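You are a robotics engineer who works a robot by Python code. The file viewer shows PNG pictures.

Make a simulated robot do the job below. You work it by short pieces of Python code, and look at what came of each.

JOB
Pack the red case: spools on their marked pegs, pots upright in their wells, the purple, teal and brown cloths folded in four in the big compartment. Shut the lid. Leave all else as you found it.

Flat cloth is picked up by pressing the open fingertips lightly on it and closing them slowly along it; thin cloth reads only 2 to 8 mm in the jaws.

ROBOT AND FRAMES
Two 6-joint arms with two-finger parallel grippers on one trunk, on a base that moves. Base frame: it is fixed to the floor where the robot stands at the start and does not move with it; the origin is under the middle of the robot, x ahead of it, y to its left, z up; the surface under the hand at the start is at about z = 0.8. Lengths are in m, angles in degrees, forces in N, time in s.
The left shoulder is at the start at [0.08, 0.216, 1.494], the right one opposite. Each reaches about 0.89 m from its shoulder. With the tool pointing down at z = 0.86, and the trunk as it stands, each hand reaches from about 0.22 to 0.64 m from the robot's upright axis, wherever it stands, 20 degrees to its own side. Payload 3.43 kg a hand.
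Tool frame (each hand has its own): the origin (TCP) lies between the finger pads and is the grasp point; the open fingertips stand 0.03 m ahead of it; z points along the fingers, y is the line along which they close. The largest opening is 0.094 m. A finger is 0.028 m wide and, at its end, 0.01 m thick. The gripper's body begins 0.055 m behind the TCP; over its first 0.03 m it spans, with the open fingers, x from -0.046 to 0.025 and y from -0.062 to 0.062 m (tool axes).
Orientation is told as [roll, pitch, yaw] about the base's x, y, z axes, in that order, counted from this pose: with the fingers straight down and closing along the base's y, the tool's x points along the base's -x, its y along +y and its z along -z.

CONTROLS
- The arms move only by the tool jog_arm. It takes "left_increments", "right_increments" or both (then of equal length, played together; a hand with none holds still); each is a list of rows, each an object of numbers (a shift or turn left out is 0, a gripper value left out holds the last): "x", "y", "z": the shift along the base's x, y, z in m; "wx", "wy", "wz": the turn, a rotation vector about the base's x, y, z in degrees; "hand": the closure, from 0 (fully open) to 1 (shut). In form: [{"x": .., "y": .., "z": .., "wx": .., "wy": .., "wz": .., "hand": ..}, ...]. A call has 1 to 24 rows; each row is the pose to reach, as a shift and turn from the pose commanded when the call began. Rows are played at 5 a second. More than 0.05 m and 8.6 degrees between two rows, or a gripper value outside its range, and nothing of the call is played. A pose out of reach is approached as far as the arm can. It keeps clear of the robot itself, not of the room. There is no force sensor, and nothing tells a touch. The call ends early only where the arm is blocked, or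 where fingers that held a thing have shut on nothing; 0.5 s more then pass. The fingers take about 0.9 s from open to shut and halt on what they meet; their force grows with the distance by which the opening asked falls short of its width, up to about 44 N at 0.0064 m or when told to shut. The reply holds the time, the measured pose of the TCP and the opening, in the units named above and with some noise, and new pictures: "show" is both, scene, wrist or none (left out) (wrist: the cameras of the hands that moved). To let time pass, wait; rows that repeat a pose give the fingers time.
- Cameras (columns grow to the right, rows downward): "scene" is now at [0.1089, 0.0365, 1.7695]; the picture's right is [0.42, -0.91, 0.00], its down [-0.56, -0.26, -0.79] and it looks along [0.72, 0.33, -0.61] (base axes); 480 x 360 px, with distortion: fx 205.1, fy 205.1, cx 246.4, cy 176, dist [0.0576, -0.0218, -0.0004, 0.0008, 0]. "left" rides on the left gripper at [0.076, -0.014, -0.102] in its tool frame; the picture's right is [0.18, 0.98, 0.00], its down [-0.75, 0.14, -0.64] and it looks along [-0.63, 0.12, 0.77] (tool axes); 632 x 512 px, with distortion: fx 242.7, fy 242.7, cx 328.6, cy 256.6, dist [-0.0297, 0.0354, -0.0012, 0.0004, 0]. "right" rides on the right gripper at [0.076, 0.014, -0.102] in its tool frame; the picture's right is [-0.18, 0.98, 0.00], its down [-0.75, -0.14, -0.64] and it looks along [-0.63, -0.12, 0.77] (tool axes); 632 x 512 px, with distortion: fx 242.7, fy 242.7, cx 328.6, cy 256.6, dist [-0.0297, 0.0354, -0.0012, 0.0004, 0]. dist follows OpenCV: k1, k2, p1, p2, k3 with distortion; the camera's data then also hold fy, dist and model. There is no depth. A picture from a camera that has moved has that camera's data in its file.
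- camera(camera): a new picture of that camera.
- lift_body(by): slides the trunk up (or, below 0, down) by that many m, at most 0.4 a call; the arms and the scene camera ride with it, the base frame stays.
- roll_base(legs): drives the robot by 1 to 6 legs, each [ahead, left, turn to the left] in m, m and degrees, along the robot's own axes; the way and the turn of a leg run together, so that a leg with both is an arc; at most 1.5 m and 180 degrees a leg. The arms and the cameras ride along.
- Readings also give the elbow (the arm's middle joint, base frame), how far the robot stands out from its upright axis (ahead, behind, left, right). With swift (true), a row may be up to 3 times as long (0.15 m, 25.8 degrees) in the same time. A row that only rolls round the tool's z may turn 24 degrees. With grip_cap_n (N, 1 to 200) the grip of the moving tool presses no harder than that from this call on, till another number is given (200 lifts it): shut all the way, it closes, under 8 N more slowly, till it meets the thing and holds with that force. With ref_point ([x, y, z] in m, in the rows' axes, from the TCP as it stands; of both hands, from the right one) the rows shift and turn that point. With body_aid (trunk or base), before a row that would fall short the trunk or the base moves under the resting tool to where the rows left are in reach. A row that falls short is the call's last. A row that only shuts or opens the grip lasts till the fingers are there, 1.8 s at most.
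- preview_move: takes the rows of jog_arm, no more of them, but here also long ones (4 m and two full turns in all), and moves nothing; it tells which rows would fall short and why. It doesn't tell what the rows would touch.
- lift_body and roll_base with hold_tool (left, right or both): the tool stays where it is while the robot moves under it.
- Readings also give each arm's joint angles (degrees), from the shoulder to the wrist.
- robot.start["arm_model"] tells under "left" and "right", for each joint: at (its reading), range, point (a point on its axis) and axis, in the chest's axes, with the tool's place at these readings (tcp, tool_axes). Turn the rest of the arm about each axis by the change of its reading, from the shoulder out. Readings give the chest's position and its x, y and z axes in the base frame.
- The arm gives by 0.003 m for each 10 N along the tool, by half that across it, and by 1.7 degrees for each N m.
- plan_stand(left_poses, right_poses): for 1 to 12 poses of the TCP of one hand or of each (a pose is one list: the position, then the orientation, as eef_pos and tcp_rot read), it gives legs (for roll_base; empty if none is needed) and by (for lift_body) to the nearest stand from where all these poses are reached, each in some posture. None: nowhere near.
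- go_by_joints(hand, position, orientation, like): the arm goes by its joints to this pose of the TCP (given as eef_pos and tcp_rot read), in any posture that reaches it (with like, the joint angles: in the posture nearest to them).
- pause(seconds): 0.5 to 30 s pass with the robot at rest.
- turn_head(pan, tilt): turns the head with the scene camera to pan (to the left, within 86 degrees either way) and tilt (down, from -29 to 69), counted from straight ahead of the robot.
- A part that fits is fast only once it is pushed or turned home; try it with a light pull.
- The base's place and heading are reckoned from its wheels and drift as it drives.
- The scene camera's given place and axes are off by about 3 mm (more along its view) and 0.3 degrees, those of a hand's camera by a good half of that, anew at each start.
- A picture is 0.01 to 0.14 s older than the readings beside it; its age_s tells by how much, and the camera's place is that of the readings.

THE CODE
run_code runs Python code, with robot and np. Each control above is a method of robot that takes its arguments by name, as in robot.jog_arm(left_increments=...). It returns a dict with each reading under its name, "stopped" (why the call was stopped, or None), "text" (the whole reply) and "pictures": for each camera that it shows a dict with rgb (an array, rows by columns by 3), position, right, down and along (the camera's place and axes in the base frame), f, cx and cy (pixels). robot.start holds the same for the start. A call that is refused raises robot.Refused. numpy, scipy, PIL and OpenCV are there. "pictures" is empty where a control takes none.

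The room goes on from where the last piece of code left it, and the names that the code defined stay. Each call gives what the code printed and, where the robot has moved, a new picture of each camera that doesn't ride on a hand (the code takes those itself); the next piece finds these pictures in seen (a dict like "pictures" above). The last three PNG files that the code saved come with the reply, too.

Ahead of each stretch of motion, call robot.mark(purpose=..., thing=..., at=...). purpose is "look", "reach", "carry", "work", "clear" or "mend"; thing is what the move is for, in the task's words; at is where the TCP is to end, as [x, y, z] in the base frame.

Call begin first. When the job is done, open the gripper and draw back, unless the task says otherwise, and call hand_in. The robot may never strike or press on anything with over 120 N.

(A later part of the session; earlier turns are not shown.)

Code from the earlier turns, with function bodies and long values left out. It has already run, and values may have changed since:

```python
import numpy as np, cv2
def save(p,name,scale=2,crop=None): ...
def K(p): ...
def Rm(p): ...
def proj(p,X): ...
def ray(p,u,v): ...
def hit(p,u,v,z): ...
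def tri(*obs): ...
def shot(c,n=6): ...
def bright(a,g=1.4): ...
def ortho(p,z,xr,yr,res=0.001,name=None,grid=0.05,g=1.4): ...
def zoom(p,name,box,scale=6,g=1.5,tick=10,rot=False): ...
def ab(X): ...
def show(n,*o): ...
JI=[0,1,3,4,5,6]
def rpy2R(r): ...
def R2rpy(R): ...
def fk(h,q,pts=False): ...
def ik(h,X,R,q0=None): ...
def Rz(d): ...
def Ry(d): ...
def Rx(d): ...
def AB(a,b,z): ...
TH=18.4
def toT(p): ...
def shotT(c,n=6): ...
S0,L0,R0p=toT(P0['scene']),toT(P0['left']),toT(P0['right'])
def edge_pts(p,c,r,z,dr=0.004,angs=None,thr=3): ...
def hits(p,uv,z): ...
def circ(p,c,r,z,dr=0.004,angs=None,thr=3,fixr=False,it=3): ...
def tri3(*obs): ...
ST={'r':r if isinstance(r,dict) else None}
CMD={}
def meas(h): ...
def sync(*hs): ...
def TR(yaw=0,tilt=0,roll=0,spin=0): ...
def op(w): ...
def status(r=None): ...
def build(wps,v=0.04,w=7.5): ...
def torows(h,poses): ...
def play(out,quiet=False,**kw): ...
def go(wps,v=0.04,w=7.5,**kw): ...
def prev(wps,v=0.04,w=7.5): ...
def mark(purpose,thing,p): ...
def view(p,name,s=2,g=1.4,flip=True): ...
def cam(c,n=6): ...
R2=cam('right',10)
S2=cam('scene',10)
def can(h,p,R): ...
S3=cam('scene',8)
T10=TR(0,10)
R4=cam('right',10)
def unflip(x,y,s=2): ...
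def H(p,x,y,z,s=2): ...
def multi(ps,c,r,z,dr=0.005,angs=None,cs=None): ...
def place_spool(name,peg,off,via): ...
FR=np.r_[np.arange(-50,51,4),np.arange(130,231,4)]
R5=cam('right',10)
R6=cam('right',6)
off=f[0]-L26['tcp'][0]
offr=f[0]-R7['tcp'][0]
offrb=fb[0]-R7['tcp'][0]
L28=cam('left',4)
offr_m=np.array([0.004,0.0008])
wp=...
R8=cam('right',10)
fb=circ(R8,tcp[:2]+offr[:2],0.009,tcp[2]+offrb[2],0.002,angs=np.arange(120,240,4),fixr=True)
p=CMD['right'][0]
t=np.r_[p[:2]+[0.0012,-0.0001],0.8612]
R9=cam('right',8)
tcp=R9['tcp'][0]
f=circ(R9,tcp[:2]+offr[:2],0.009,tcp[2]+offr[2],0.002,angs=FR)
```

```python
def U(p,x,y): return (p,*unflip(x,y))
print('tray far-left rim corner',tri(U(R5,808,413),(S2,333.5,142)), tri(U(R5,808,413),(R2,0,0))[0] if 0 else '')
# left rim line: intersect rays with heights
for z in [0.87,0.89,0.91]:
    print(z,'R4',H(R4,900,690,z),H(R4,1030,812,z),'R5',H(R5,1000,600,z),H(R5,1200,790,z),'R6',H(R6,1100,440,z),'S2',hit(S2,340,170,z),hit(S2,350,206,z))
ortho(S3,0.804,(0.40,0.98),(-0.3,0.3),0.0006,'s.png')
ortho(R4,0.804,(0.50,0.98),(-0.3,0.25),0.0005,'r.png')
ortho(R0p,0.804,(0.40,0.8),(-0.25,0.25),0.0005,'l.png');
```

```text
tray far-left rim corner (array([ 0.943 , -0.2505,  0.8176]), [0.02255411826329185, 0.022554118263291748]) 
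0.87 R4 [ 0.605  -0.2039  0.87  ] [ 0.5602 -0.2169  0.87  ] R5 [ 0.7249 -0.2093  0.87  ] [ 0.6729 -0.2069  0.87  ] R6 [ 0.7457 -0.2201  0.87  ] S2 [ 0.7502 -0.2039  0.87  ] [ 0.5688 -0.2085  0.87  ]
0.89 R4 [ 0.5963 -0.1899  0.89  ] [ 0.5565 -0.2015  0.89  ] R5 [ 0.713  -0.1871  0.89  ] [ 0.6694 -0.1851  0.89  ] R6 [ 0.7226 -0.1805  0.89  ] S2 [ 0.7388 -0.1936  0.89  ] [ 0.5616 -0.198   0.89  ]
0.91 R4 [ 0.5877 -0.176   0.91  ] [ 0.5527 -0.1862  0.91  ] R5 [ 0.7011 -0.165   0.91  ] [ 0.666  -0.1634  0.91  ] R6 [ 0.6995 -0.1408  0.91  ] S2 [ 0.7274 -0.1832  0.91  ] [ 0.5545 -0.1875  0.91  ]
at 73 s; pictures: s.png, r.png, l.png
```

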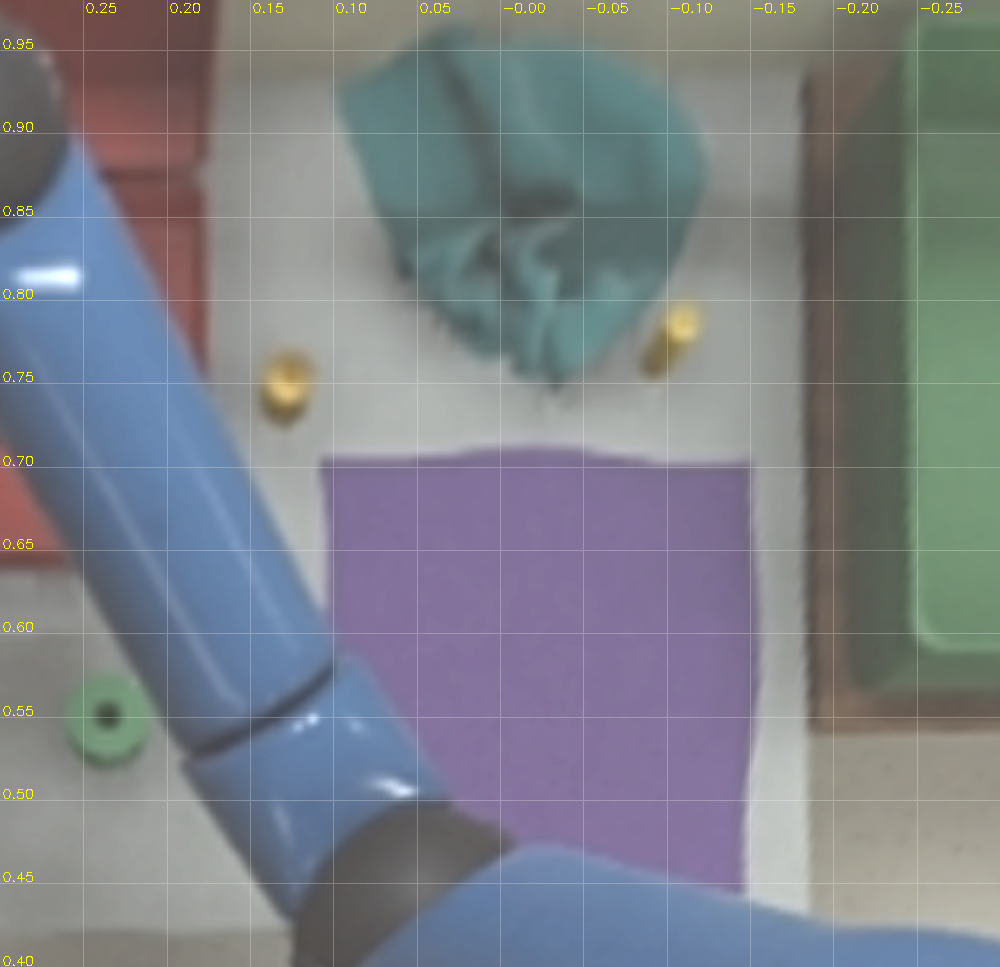

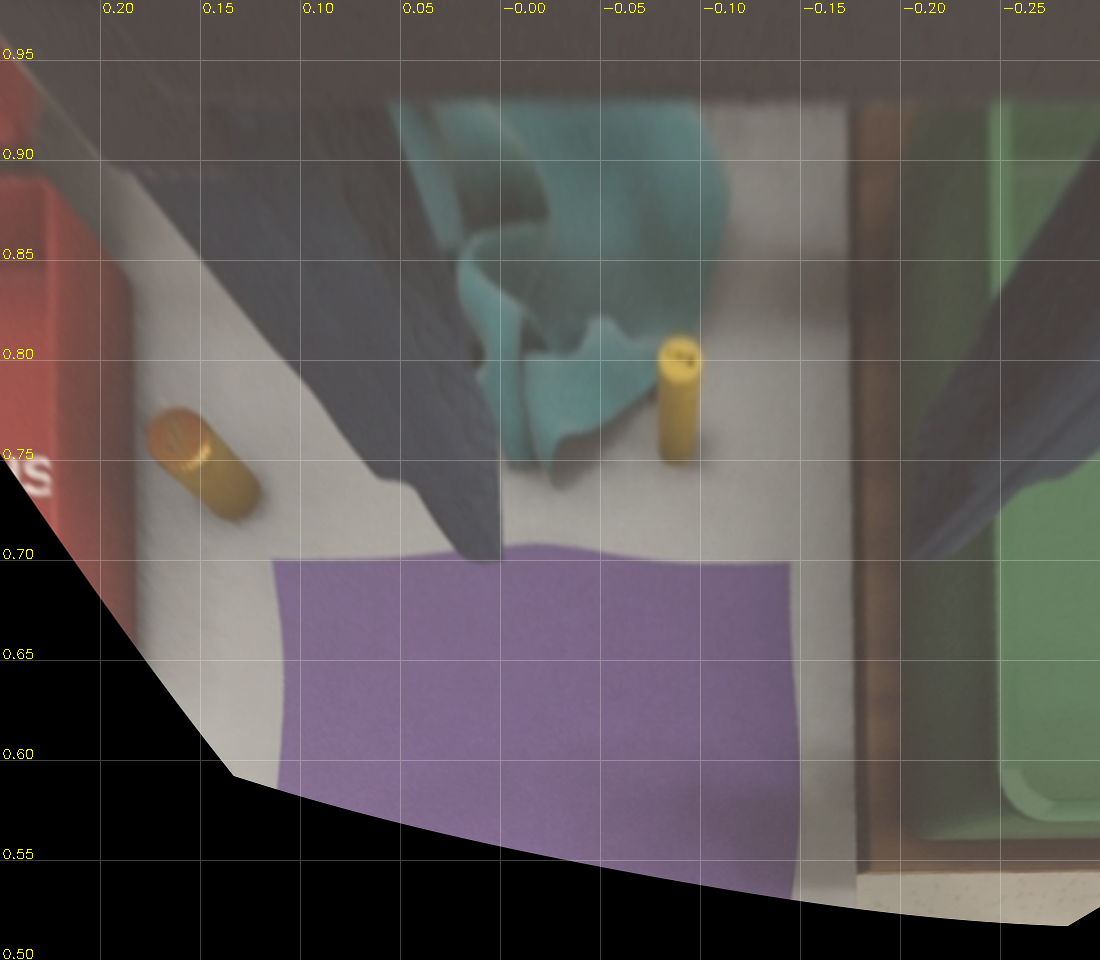

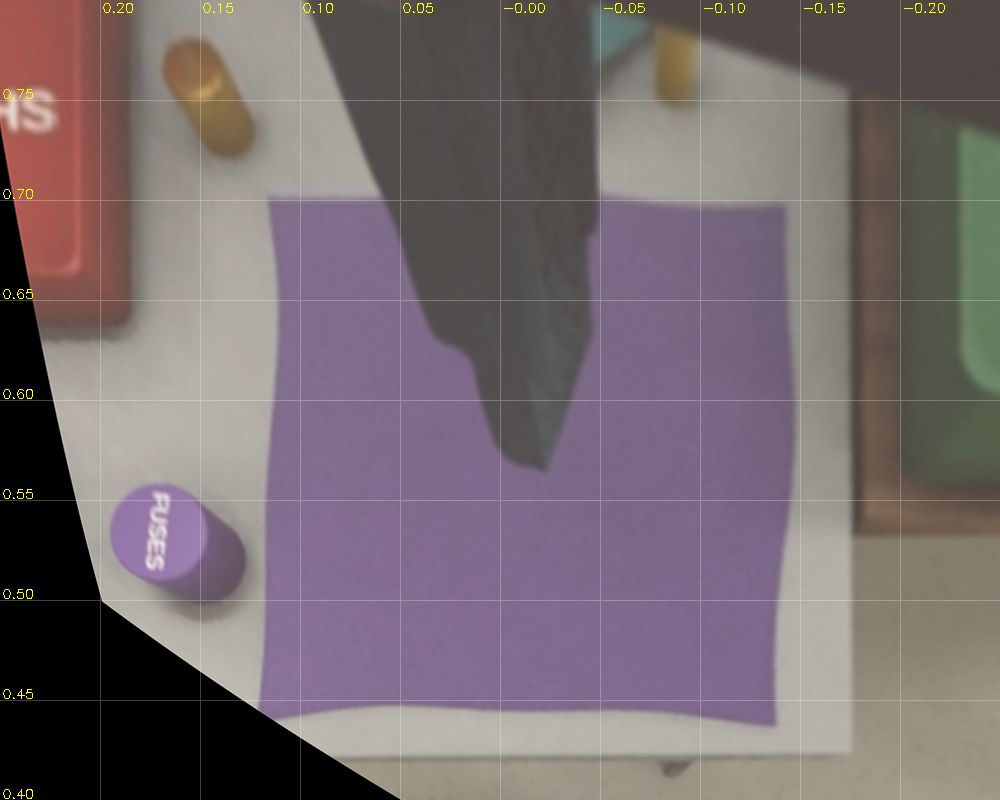

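```python
def ikT(h,p,R,st,q0=None):
    q,e=ik(h,np.array(p,float)-np.array(st),R,q0 if q0 is not None else [0,15,0,80,0,-90,0]); return q,e
def rep(h,p,R,st):
    q,e=ikT(h,p,R,st); _,_,PP=fk(h,q,True); return '%s q=%s e=%.3f elbow=%s'%(h[0],np.round(q[JI]).astype(int),e,np.round(PP[3],2))
cur=np.array([0.1623,0.2433,1.4027])
for st in [(0.10,0.03,1.40),(0.13,0.03,1.40),(0.16,0.03,1.40),(0.13,0.08,1.40)]:
    print(st)
    for n,h,p,R in [('pick','left',(0.675,0.087,0.833),TR(-45)),('pick','right',(0.673,-0.118,0.833),TR(45)),
        ('apex','left',(0.57,0.085,0.955),TR(0,22,0,-45)),('apex','right',(0.57,-0.115,0.955),TR(0,22,0,45)),
        ('place','left',(0.45,0.085,0.85),TR(0,45,0,-45)),('place','right',(0.45,-0.115,0.85),TR(0,45,0,45)),
        ('end','left',(0.505,0.10,0.833),TR(0)),('end','right',(0.505,-0.13,0.833),TR(0)),
        ('box','right',(0.745,0.22,0.845),TR(0,0,20)),('teal','left',(0.90,0.08,0.84),TR(-20,20)),('teal','right',(0.88,-0.08,0.84),TR(0,20))]:
        s=can(h,np.array(p)-np.array(st)+cur,R)[:110] if h=='right' and n in('pick','apex','place','end') else ''
        print('  ',n,rep(h,p,R,st),s)
```

```text
(0.1, 0.03, 1.4)
   pick l q=[-18  29  57   0 -85 -27] e=0.000 elbow=[ 0.28  0.15 -0.3 ] 
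   pick r q=[ -8  24  64   0 -88 -37] e=0.000 elbow=[ 0.26 -0.19 -0.32] every row is in reach
   apex l q=[-27   2 114 -10 -96 -21] e=0.000 elbow=[ 0.12  0.19 -0.36] 
   apex r q=[-13  -3 119  -5 -95 -34] e=0.000 elbow=[ 0.1  -0.21 -0.36] every row is in reach
   place l q=[-52 -24 110 -39 -61  19] e=0.000 elbow=[ 0.01  0.3  -0.35] 
   place r q=[-29 -33 115 -29 -45  -1] e=0.000 elbow=[-0.06 -0.3  -0.32] every row is in reach
   end l q=[-24   0  97   0 -97  24] e=0.000 elbow=[ 0.11  0.2  -0.36] 
   end r q=[-10  -4 101   0 -97  10] e=0.000 elbow=[ 0.09 -0.21 -0.36] every row is in reach
   box r q=[-31  54  12  20 -49  22] e=0.053 elbow=[ 0.35 -0.05 -0.18] 
   teal l q=[-12  53  12   3 -37 -10] e=0.069 elbow=[ 0.39  0.15 -0.19] 
   teal r q=[ -9  53  12  -4 -39  12] e=0.045 elbow=[ 0.39 -0.17 -0.19] 
(0.13, 0.03, 1.4)
   pick l q=[-19  23  66   0 -89 -26] e=0.000 elbow=[ 0.25  0.16 -0.32] 
   pick r q=[ -8  18  73   0 -91 -37] e=0.000 elbow=[ 0.23 -0.19 -0.33] every row is in reach
   apex l q=[-30  -2 118 -11 -97 -19] e=0.000 elbow=[ 0.1   0.2  -0.36] 
   apex r q=[-14  -7 124  -5 -95 -32] e=0.000 elbow=[ 0.07 -0.22 -0.36] every row is in reach
   place l q=[-59 -26 111 -42 -65  26] e=0.000 elbow=[ 0.02  0.32 -0.34] 
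   place r q=[-37 -37 117 -35 -47   9] e=0.000 elbow=[-0.07 -0.33 -0.31] every row is in reach
   end l q=[-26  -4 101   0 -97  26] e=0.000 elbow=[ 0.09  0.21 -0.36] 
   end r q=[-11  -9 106   0 -97  11] e=0.000 elbow=[ 0.06 -0.22 -0.36] every row is in reach
   box r q=[-33  53  12  20 -50  23] e=0.035 elbow=[ 0.34 -0.05 -0.19] 
   teal l q=[-13  53  12   3 -39  -9] e=0.046 elbow=[ 0.38  0.15 -0.19] 
   teal r q=[-10  52  12  -5 -42  13] e=0.024 elbow=[ 0.38 -0.16 -0.19] 
(0.16, 0.03, 1.4)
   pick l q=[-20  18  74   0 -92 -25] e=0.000 elbow=[ 0.22  0.17 -0.33] 
   pick r q=[ -9  13  80   0 -93 -36] e=0.000 elbow=[ 0.2  -0.2  -0.34] every row is in reach
   apex l q=[-32  -6 123 -12 -98 -16] e=0.000 elbow=[ 0.08  0.22 -0.36] 
   apex r q=[-16 -12 128  -6 -95 -31] e=0.000 elbow=[ 0.04 -0.23 -0.36] every row is in reach
   place l q=[-68 -28 113 -44 -70  33] e=0.000 elbow=[ 0.03  0.34 -0.34] 
   place r q=[-47 -40 118 -42 -52  21] e=0.000 elbow=[-0.06 -0.37 -0.3 ] every row is in reach
   end l q=[-29  -9 105   0 -97  29] e=0.000 elbow=[ 0.06  0.22 -0.36] 
   end r q=[-12 -14 110   0 -96  12] e=0.000 elbow=[ 0.03 -0.23 -0.36] every row is in reach
   box r q=[-34  53  12  20 -52  24] e=0.018 elbow=[ 0.34 -0.04 -0.19] 
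   teal l q=[-13  52  12   3 -41  -8] e=0.025 elbow=[ 0.38  0.14 -0.19] 
   teal r q=[-10  52  12  -5 -44  14] e=0.002 elbow=[ 0.38 -0.16 -0.2 ] 
(0.13, 0.08, 1.4)
   pick l q=[-24  26  60   0 -87 -21] e=0.000 elbow=[ 0.26  0.14 -0.31] 
   pick r q=[ -2  18  74   0 -92 -43] e=0.000 elbow=[ 0.22 -0.21 -0.33] every row is in reach
   apex l q=[-37   2 114 -13 -98 -12] e=0.000 elbow=[ 0.12  0.18 -0.36] 
   apex r q=[ -4  -8 125  -2 -95 -41] e=0.000 elbow=[ 0.06 -0.22 -0.36] every row is in reach
   place l q=[-66 -19 107 -43 -71  29] e=0.000 elbow=[ 0.05  0.29 -0.35] 
   place r q=[-12 -40 118 -15 -34 -23] e=0.000 elbow=[-0.12 -0.26 -0.3 ] every row is in reach
   end l q=[-34   0  97   0 -97  34] e=0.000 elbow=[ 0.11  0.2  -0.36] 
   end r q=[ -1 -10 107   0 -97   1] e=0.000 elbow=[ 0.06 -0.22 -0.36] every row is in reach
   box r q=[-28  53  12  21 -54  18] e=0.018 elbow=[ 0.35 -0.07 -0.19] 
   teal l q=[-17  53  12   1 -38  -4] e=0.056 elbow=[ 0.38  0.12 -0.19] 
   teal r q=[ -5  52  12  -3 -42   7] e=0.019 elbow=[ 0.39 -0.19 -0.19]
at 73 s; pictures: scene
```

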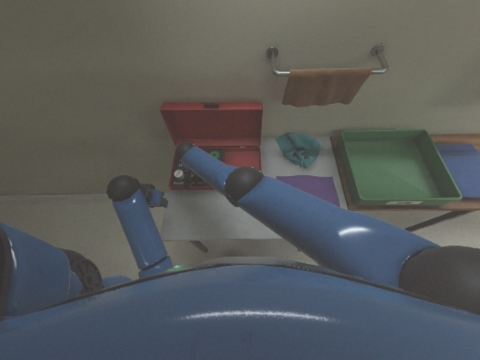

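```python
p=CMD['right'][0].copy()
mark('clear','TIPS pot',p+[0,0,0.05])
go([{'right':(None,None,op(0.025))}],quiet=True)
sync('left')
sh=np.array([0.15-0.1626,0.06-0.2432,0])
hl=np.array([0.668,0.083,0.915]); hr=np.array([0.668,-0.113,0.915])
wp=[{'right':(p+[-0.002,-0.002,0.045],T10,None),'n':2},{'right':([0.685,0.30,0.93],TR(15,7),op(0.035)),'left':([0.56,0.53,0.93],TR(-8,9),None)},{'right':([0.68,0.15,0.925],TR(33,3),op(0.045)),'left':([0.62,0.40,0.925],TR(-27,4),None)},{'right':(hr-sh,TR(45),None),'left':(hl-sh,TR(-45),op(0.045))}]
prev(wp)
mark('reach','purple cloth, far corners',hr)
if go(wp):
    hd=ST['r']['robot x, y, heading'][2]; d=Rz(TH-hd)@sh
    ST['r']=robot.roll_base(legs=[[float(d[0]),float(d[1]),float(TH-hd+0.2)]]); sync(); status(); print(ST['r']['robot x, y, heading'])
La=cam('left',8); Ra=cam('right',8); Sa=cam('scene',8); view(La,'l.png'); view(Ra,'r.png')
```

```text
14 rows: every row is in reach
14 rows
left [0.6809 0.2657 0.915 ] rpy [ -0.1   0.  -45.2] open 0.0438 err [ 0.3 -0.5  0. ] q [-23.9, 20.7, 0.0, 83.7, 0.0, -104.4, -21.4]
right [0.6814 0.0697 0.9151] rpy [ 0.3 -0.1 45. ] open 0.0449 err [ 0.8 -0.5  0.1] q [-5.2, 14.5, 0.0, 92.8, 0.3, -107.4, -39.6]
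t 77.4 chest [0.1627 0.2433 1.4028] stopped None
left [0.6682 0.0813 0.9153] rpy [ -0.    0.1 -45.3] open 0.0438 err [0. 0. 0.] q [-23.9, 20.7, 0.0, 83.8, 0.1, -104.4, -21.4]
right [ 0.6683 -0.1147  0.9149] rpy [ 0.4 -0.2 44.9] open 0.0449 err [0. 0. 0.] q [-5.2, 14.5, 0.0, 92.8, 0.3, -107.4, -39.6]
t 79.6 chest [0.1499 0.0593 1.4028] stopped None
[0.1193, 0.1045, 18.1]
at 80 s; pictures: scene, l.png, r.png
```

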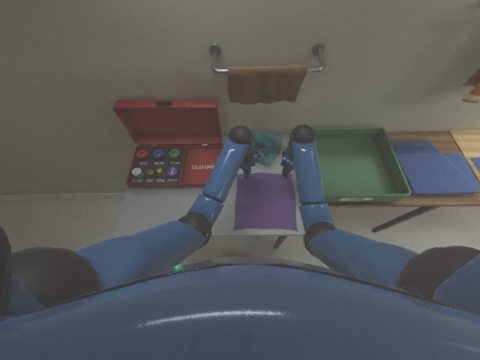

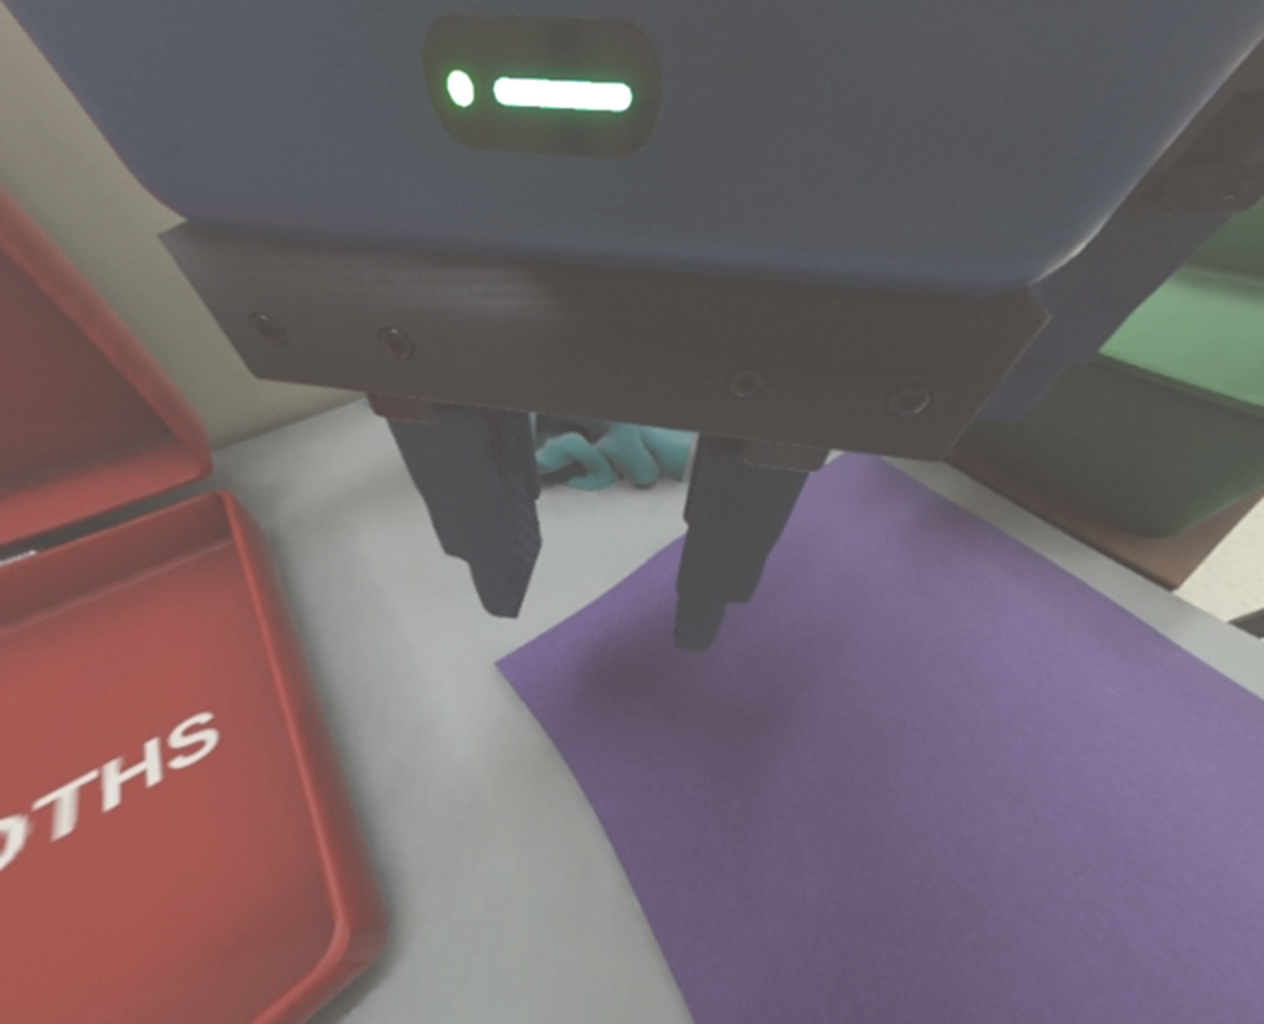

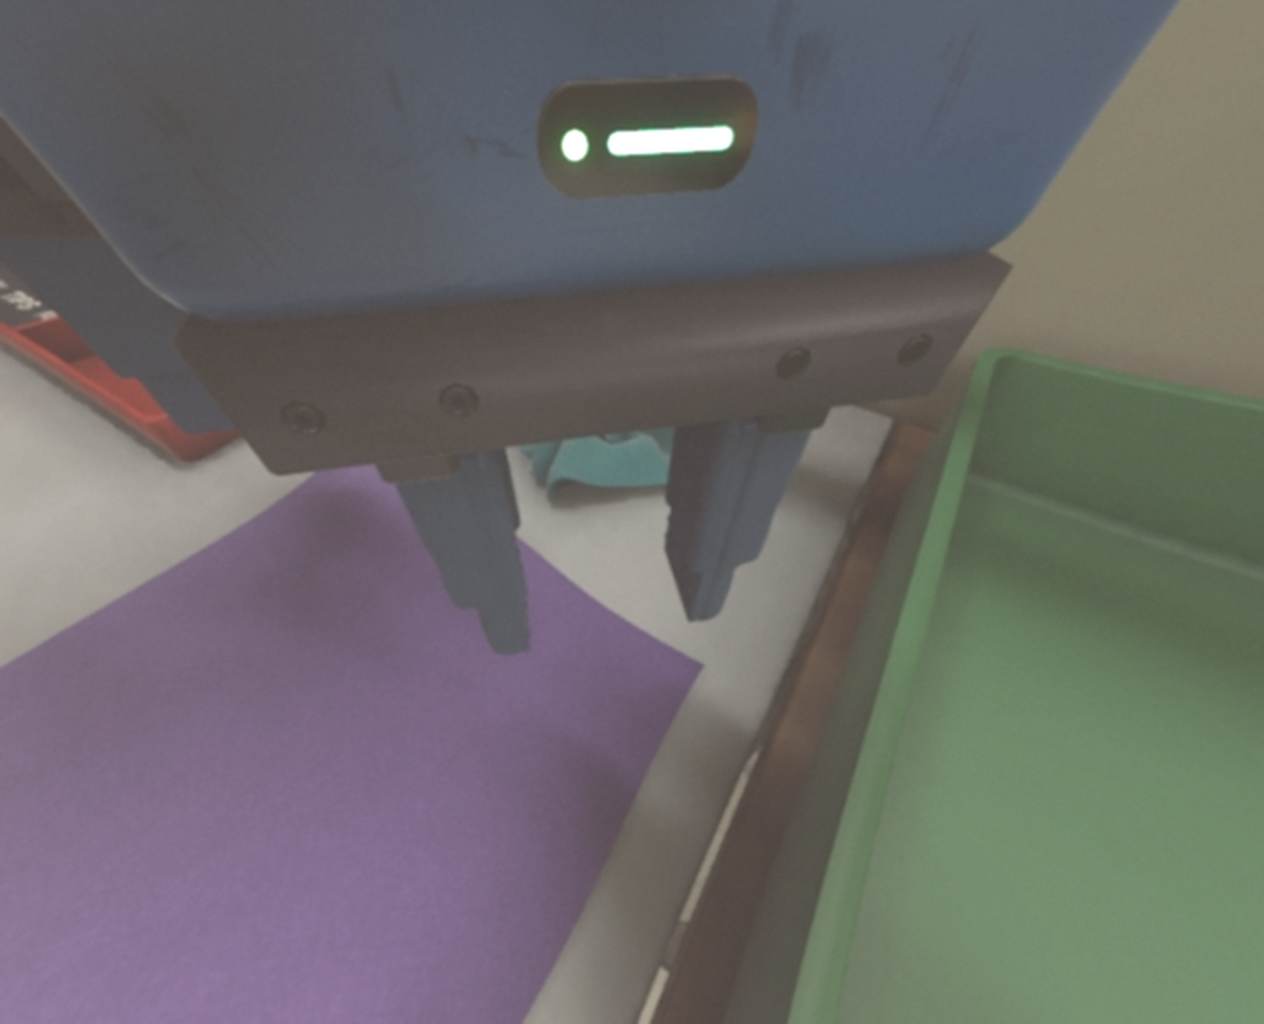

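```python
cl=H(La,495,663,0.8055); cr=H(Ra,705,665,0.804); print(cl,cr)
ortho(Sa,0.805,(0.40,0.98),(-0.25,0.62),0.0007,'s.png')
dl=np.array([-1,-1,0])/2**.5; dr_=np.array([-1,1,0])/2**.5
cl2=cl+[-0.001,0,0]; cr2=cr+[0.001,0,0]
gl=cl2+0.035*dl; gr=cr2+0.035*dr_; gl[2]=gr[2]=0.8335
mark('reach','purple cloth, far corners',gr)
go([{'left':(gl+[0,0,0.012],TR(-45),op(0.04)),'right':(gr+[0,0,0.012],TR(45),op(0.04)),'n':3},{'left':(gl,None),'right':(gr,None),'n':3}])
Lb=cam('left',6); Rb=cam('right',6); view(Lb,'l.png'); view(Rb,'r.png')
```

```text
[0.7048 0.1165 0.8055] [ 0.7003 -0.1467  0.804 ]
6 rows
left [0.6783 0.0937 0.8328] rpy [ -0.1   0.  -45.3] open 0.0406 err [-0.7  1.9 -0.7] q [-22.3, 21.5, 0.0, 67.7, 0.1, -89.2, -23.0]
right [ 0.676  -0.1211  0.8337] rpy [-0.3  0.  45. ] open 0.0397 err [-0.5  0.9  0.2] q [-4.3, 14.7, 0.0, 77.9, -0.2, -92.4, -40.7]
t 81.9 chest [0.1503 0.0621 1.4028] stopped None
at 82 s; pictures: scene, s.png, l.png, r.png
```

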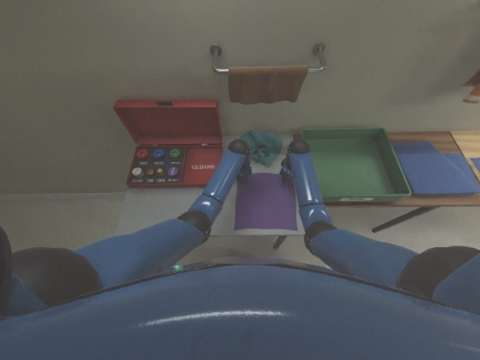

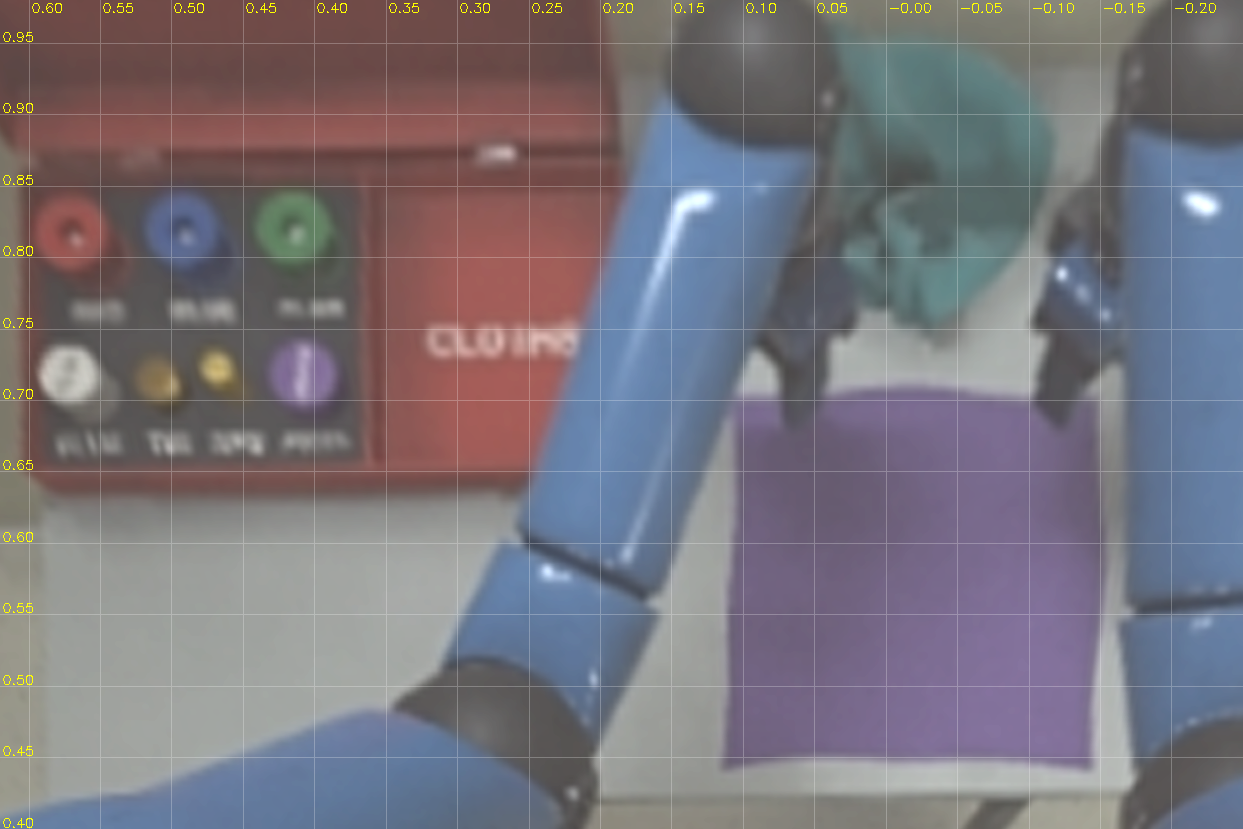

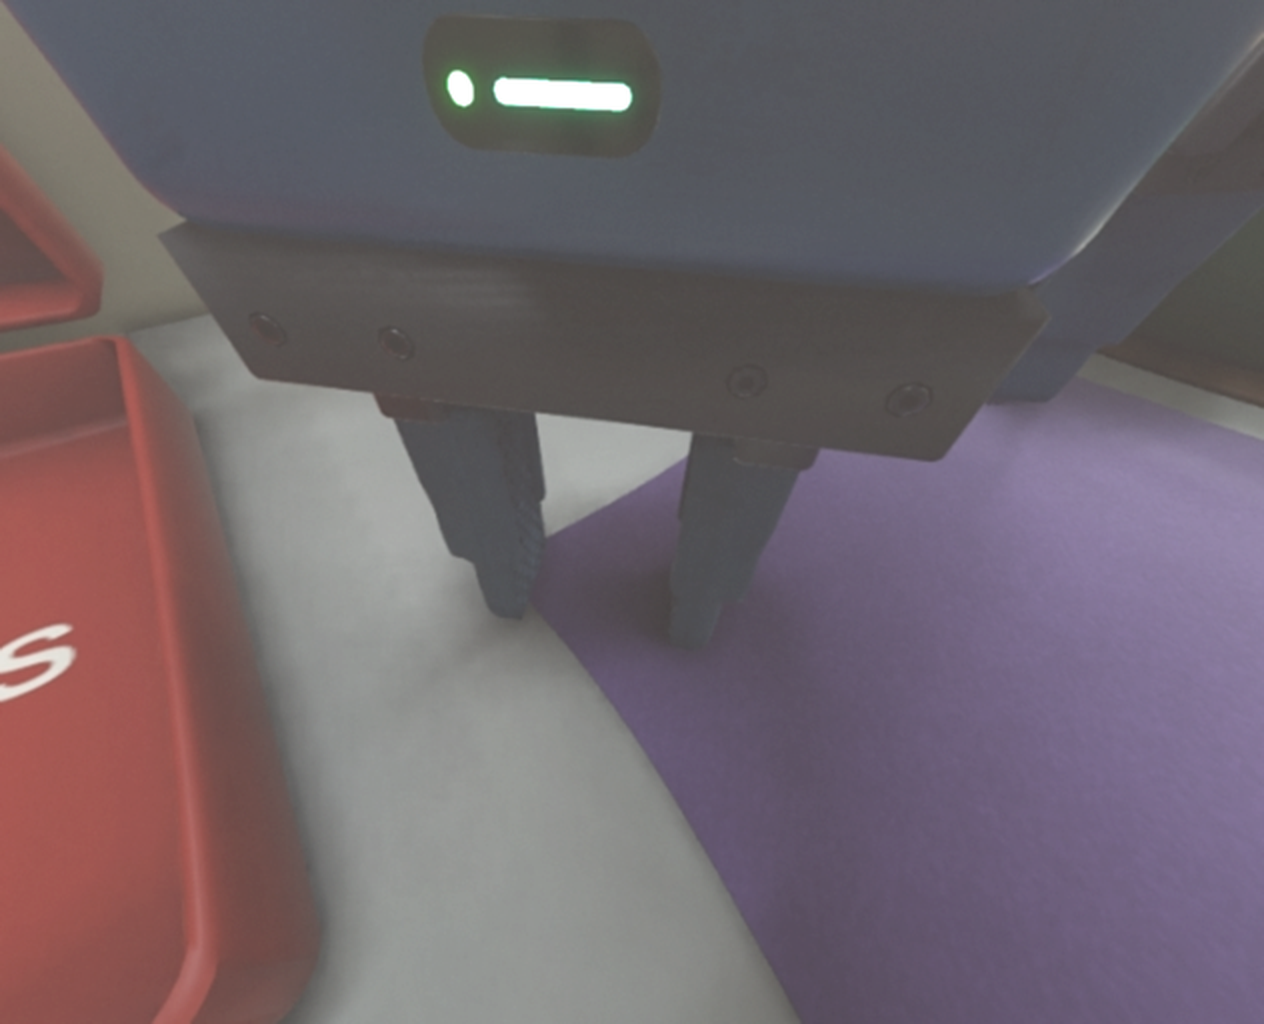

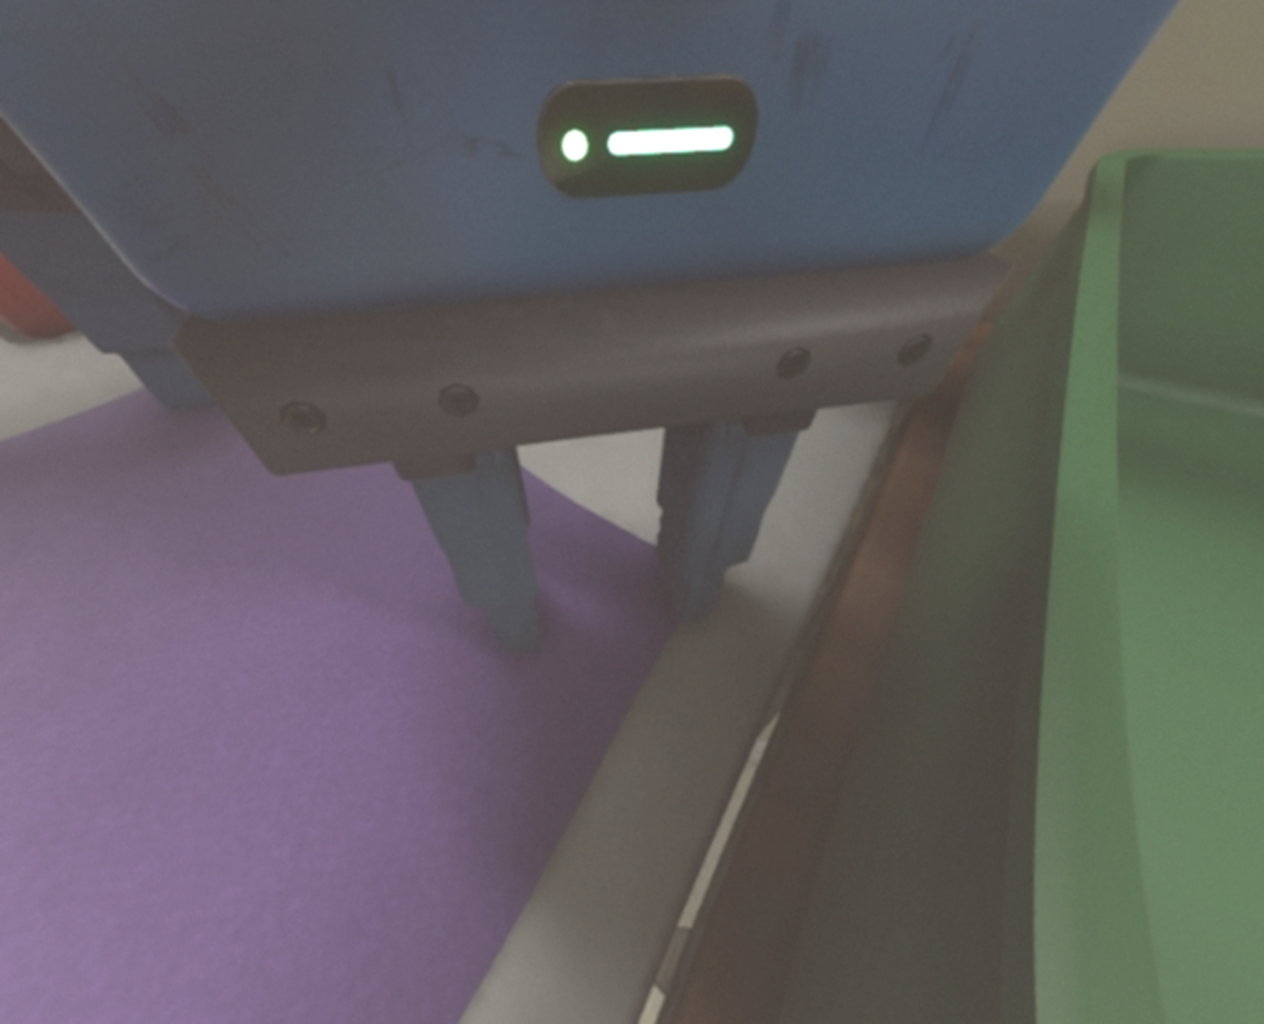

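```python
mark('work','purple cloth: pinch far corners',gr)
go([{'left':(CMD['left'][0]-[0,0,0.002],None),'right':(CMD['right'][0]-[0,0,0.0025],None),'n':1}])
Lc=cam('left',6); Rc=cam('right',6)
zoom(Lc,'l.png',(250,150,420,290),6,g=1.8,rot=True,tick=0); zoom(Rc,'r.png',(250,150,420,290),6,g=1.8,rot=True,tick=0)
for p in (Lc,Rc):
    X,R=p['tcp']; w=p['open']
    print([np.round(proj(p,X+R@np.array([sx*0.014,sy*w/2,0.03])),1) for sx in (1,-1) for sy in (1,-1)])
print(unflip(523,617),unflip(670,643),unflip(540,650),unflip(680,620))
```

```text
1 rows
left [0.6783 0.0934 0.8319] rpy [  0.1  -0.1 -44.8] open 0.0368 err [-0.7  1.6  0.4] q [-22.4, 21.5, 0.0, 67.6, -0.1, -88.9, -22.4]
right [ 0.6761 -0.121   0.8316] rpy [-0.3  0.  45. ] open 0.0397 err [-0.5  1.   0.6] q [-4.3, 14.7, 0.0, 77.4, -0.2, -92.0, -40.7]
t 83.0 chest [0.15   0.0621 1.4028] stopped None
[array([363.5, 199.6]), array([301.9, 188.9]), array([352. , 237.4]), array([297. , 228.9])]
[array([357.6, 190.6]), array([291.8, 202.1]), array([362.2, 230.2]), array([303.4, 239.3])]
(369.75, 202.75) (296.25, 189.75) (361.25, 186.25) (291.25, 201.25)
at 83 s; pictures: scene, l.png, r.png
```

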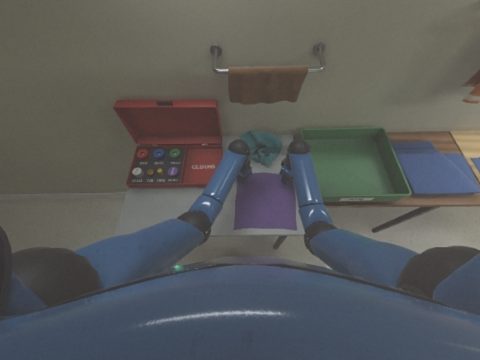

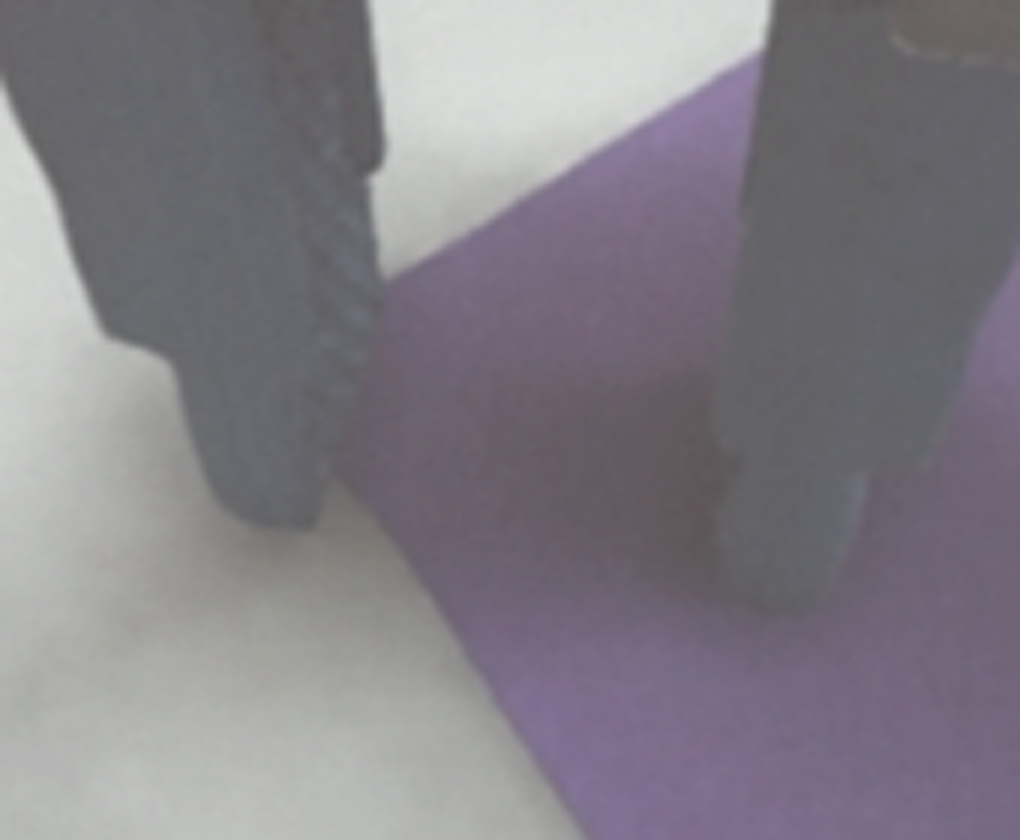

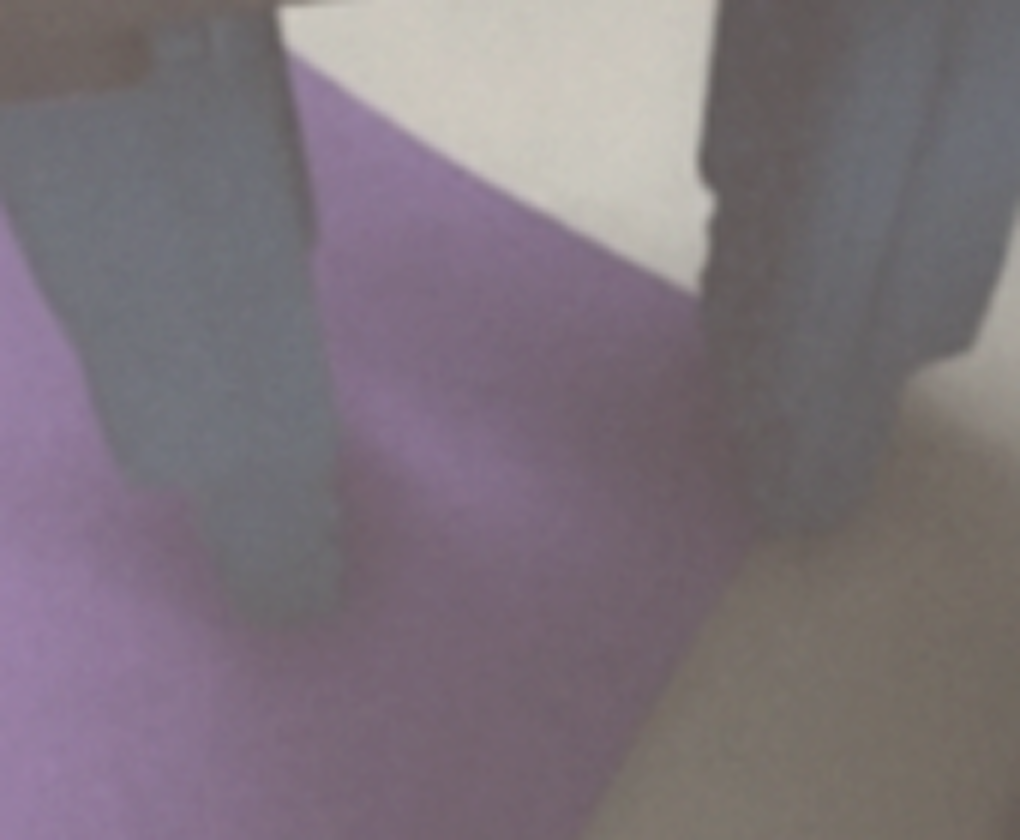

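```python
pl=CMD['left'][0].copy(); pr=CMD['right'][0].copy()
go([{'left':(pl+0.015*dl-[0,0,0.0005],None,1.0),'right':(pr+0.016*dr_-[0,0,0.0007],None,1.0),'n':8},{'left':(None,),'right':(None,),'n':2}])
Lc=cam('left',6); Rc=cam('right',6)
zoom(Lc,'l.png',(220,120,450,290),5,g=1.8,rot=True,tick=0); zoom(Rc,'r.png',(220,120,450,290),5,g=1.8,rot=True,tick=0)
```

```text
10 rows
left [0.6679 0.0828 0.832 ] rpy [  0.    0.1 -44.8] open 0.0026 err [-0.6  1.7  1. ] q [-24.0, 20.7, 0.0, 68.8, -0.1, -89.6, -20.8]
right [ 0.6648 -0.1095  0.8317] rpy [-0.3  0.3 44.9] open 0.0 err [-0.4  1.1  1.4] q [-5.9, 13.1, 0.0, 79.6, -0.4, -92.8, -39.0]
t 86.0 chest [0.1497 0.0622 1.4028] stopped None
at 86 s; pictures: scene, l.png, r.png
```

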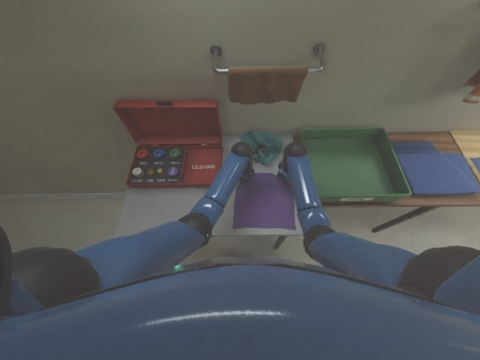

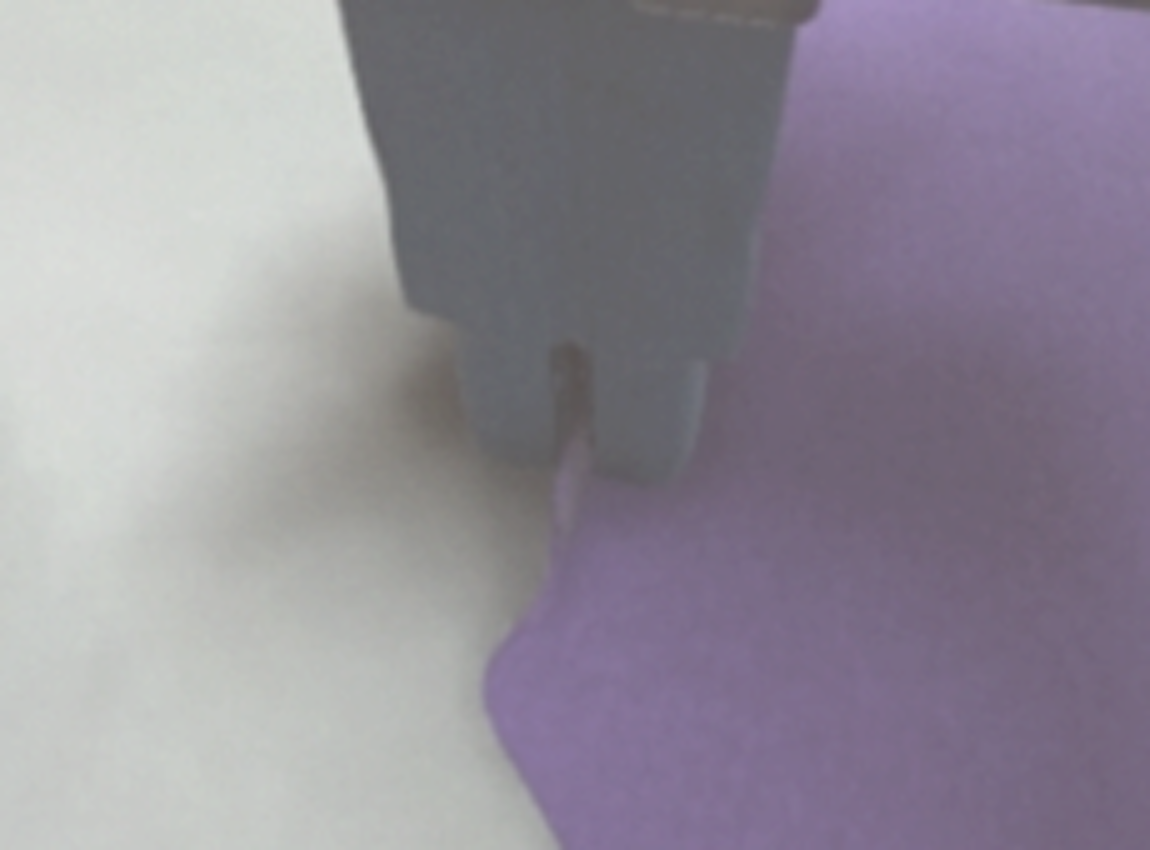

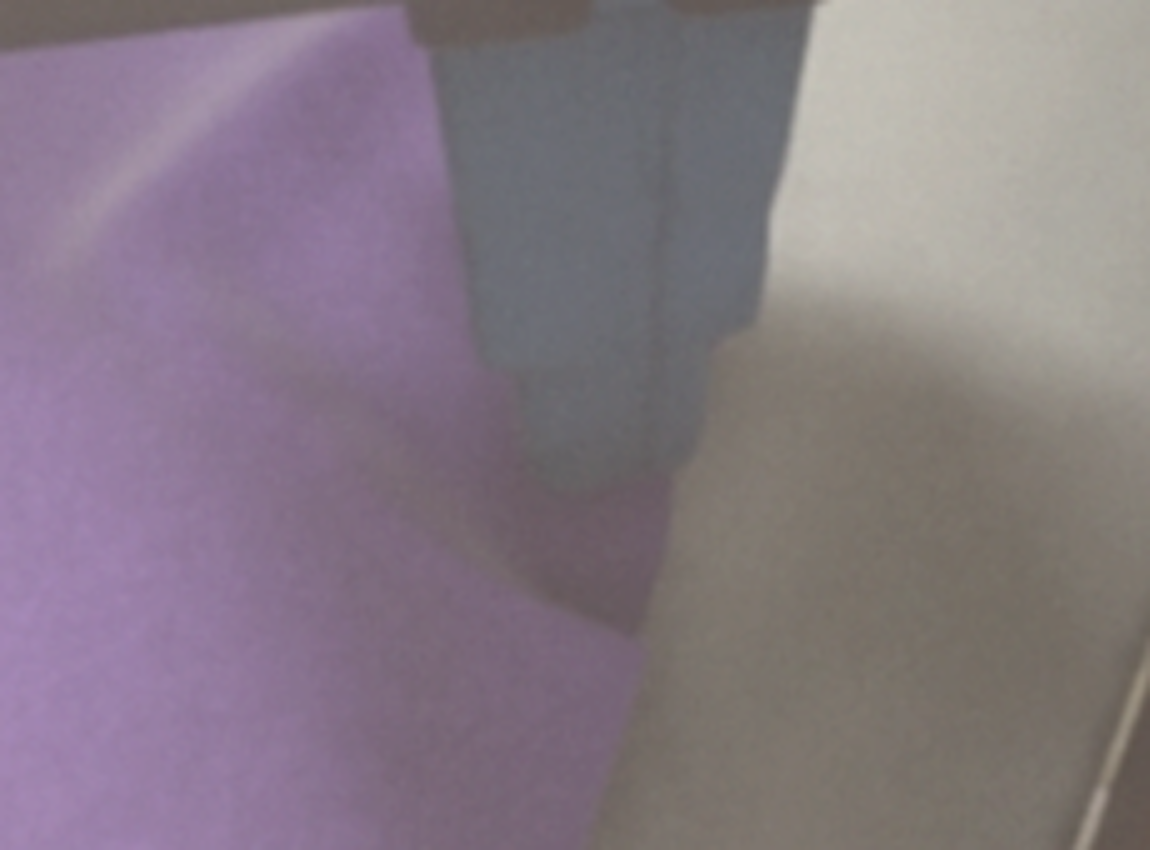

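```python
view(Rc,'r.png'); view(Lc,'l.png'); Sc=cam('scene',8); ortho(Sc,0.803,(0.40,0.8),(-0.22,0.2),0.0005,'s.png');
```

```text
at 86 s; pictures: r.png, l.png, s.png
```

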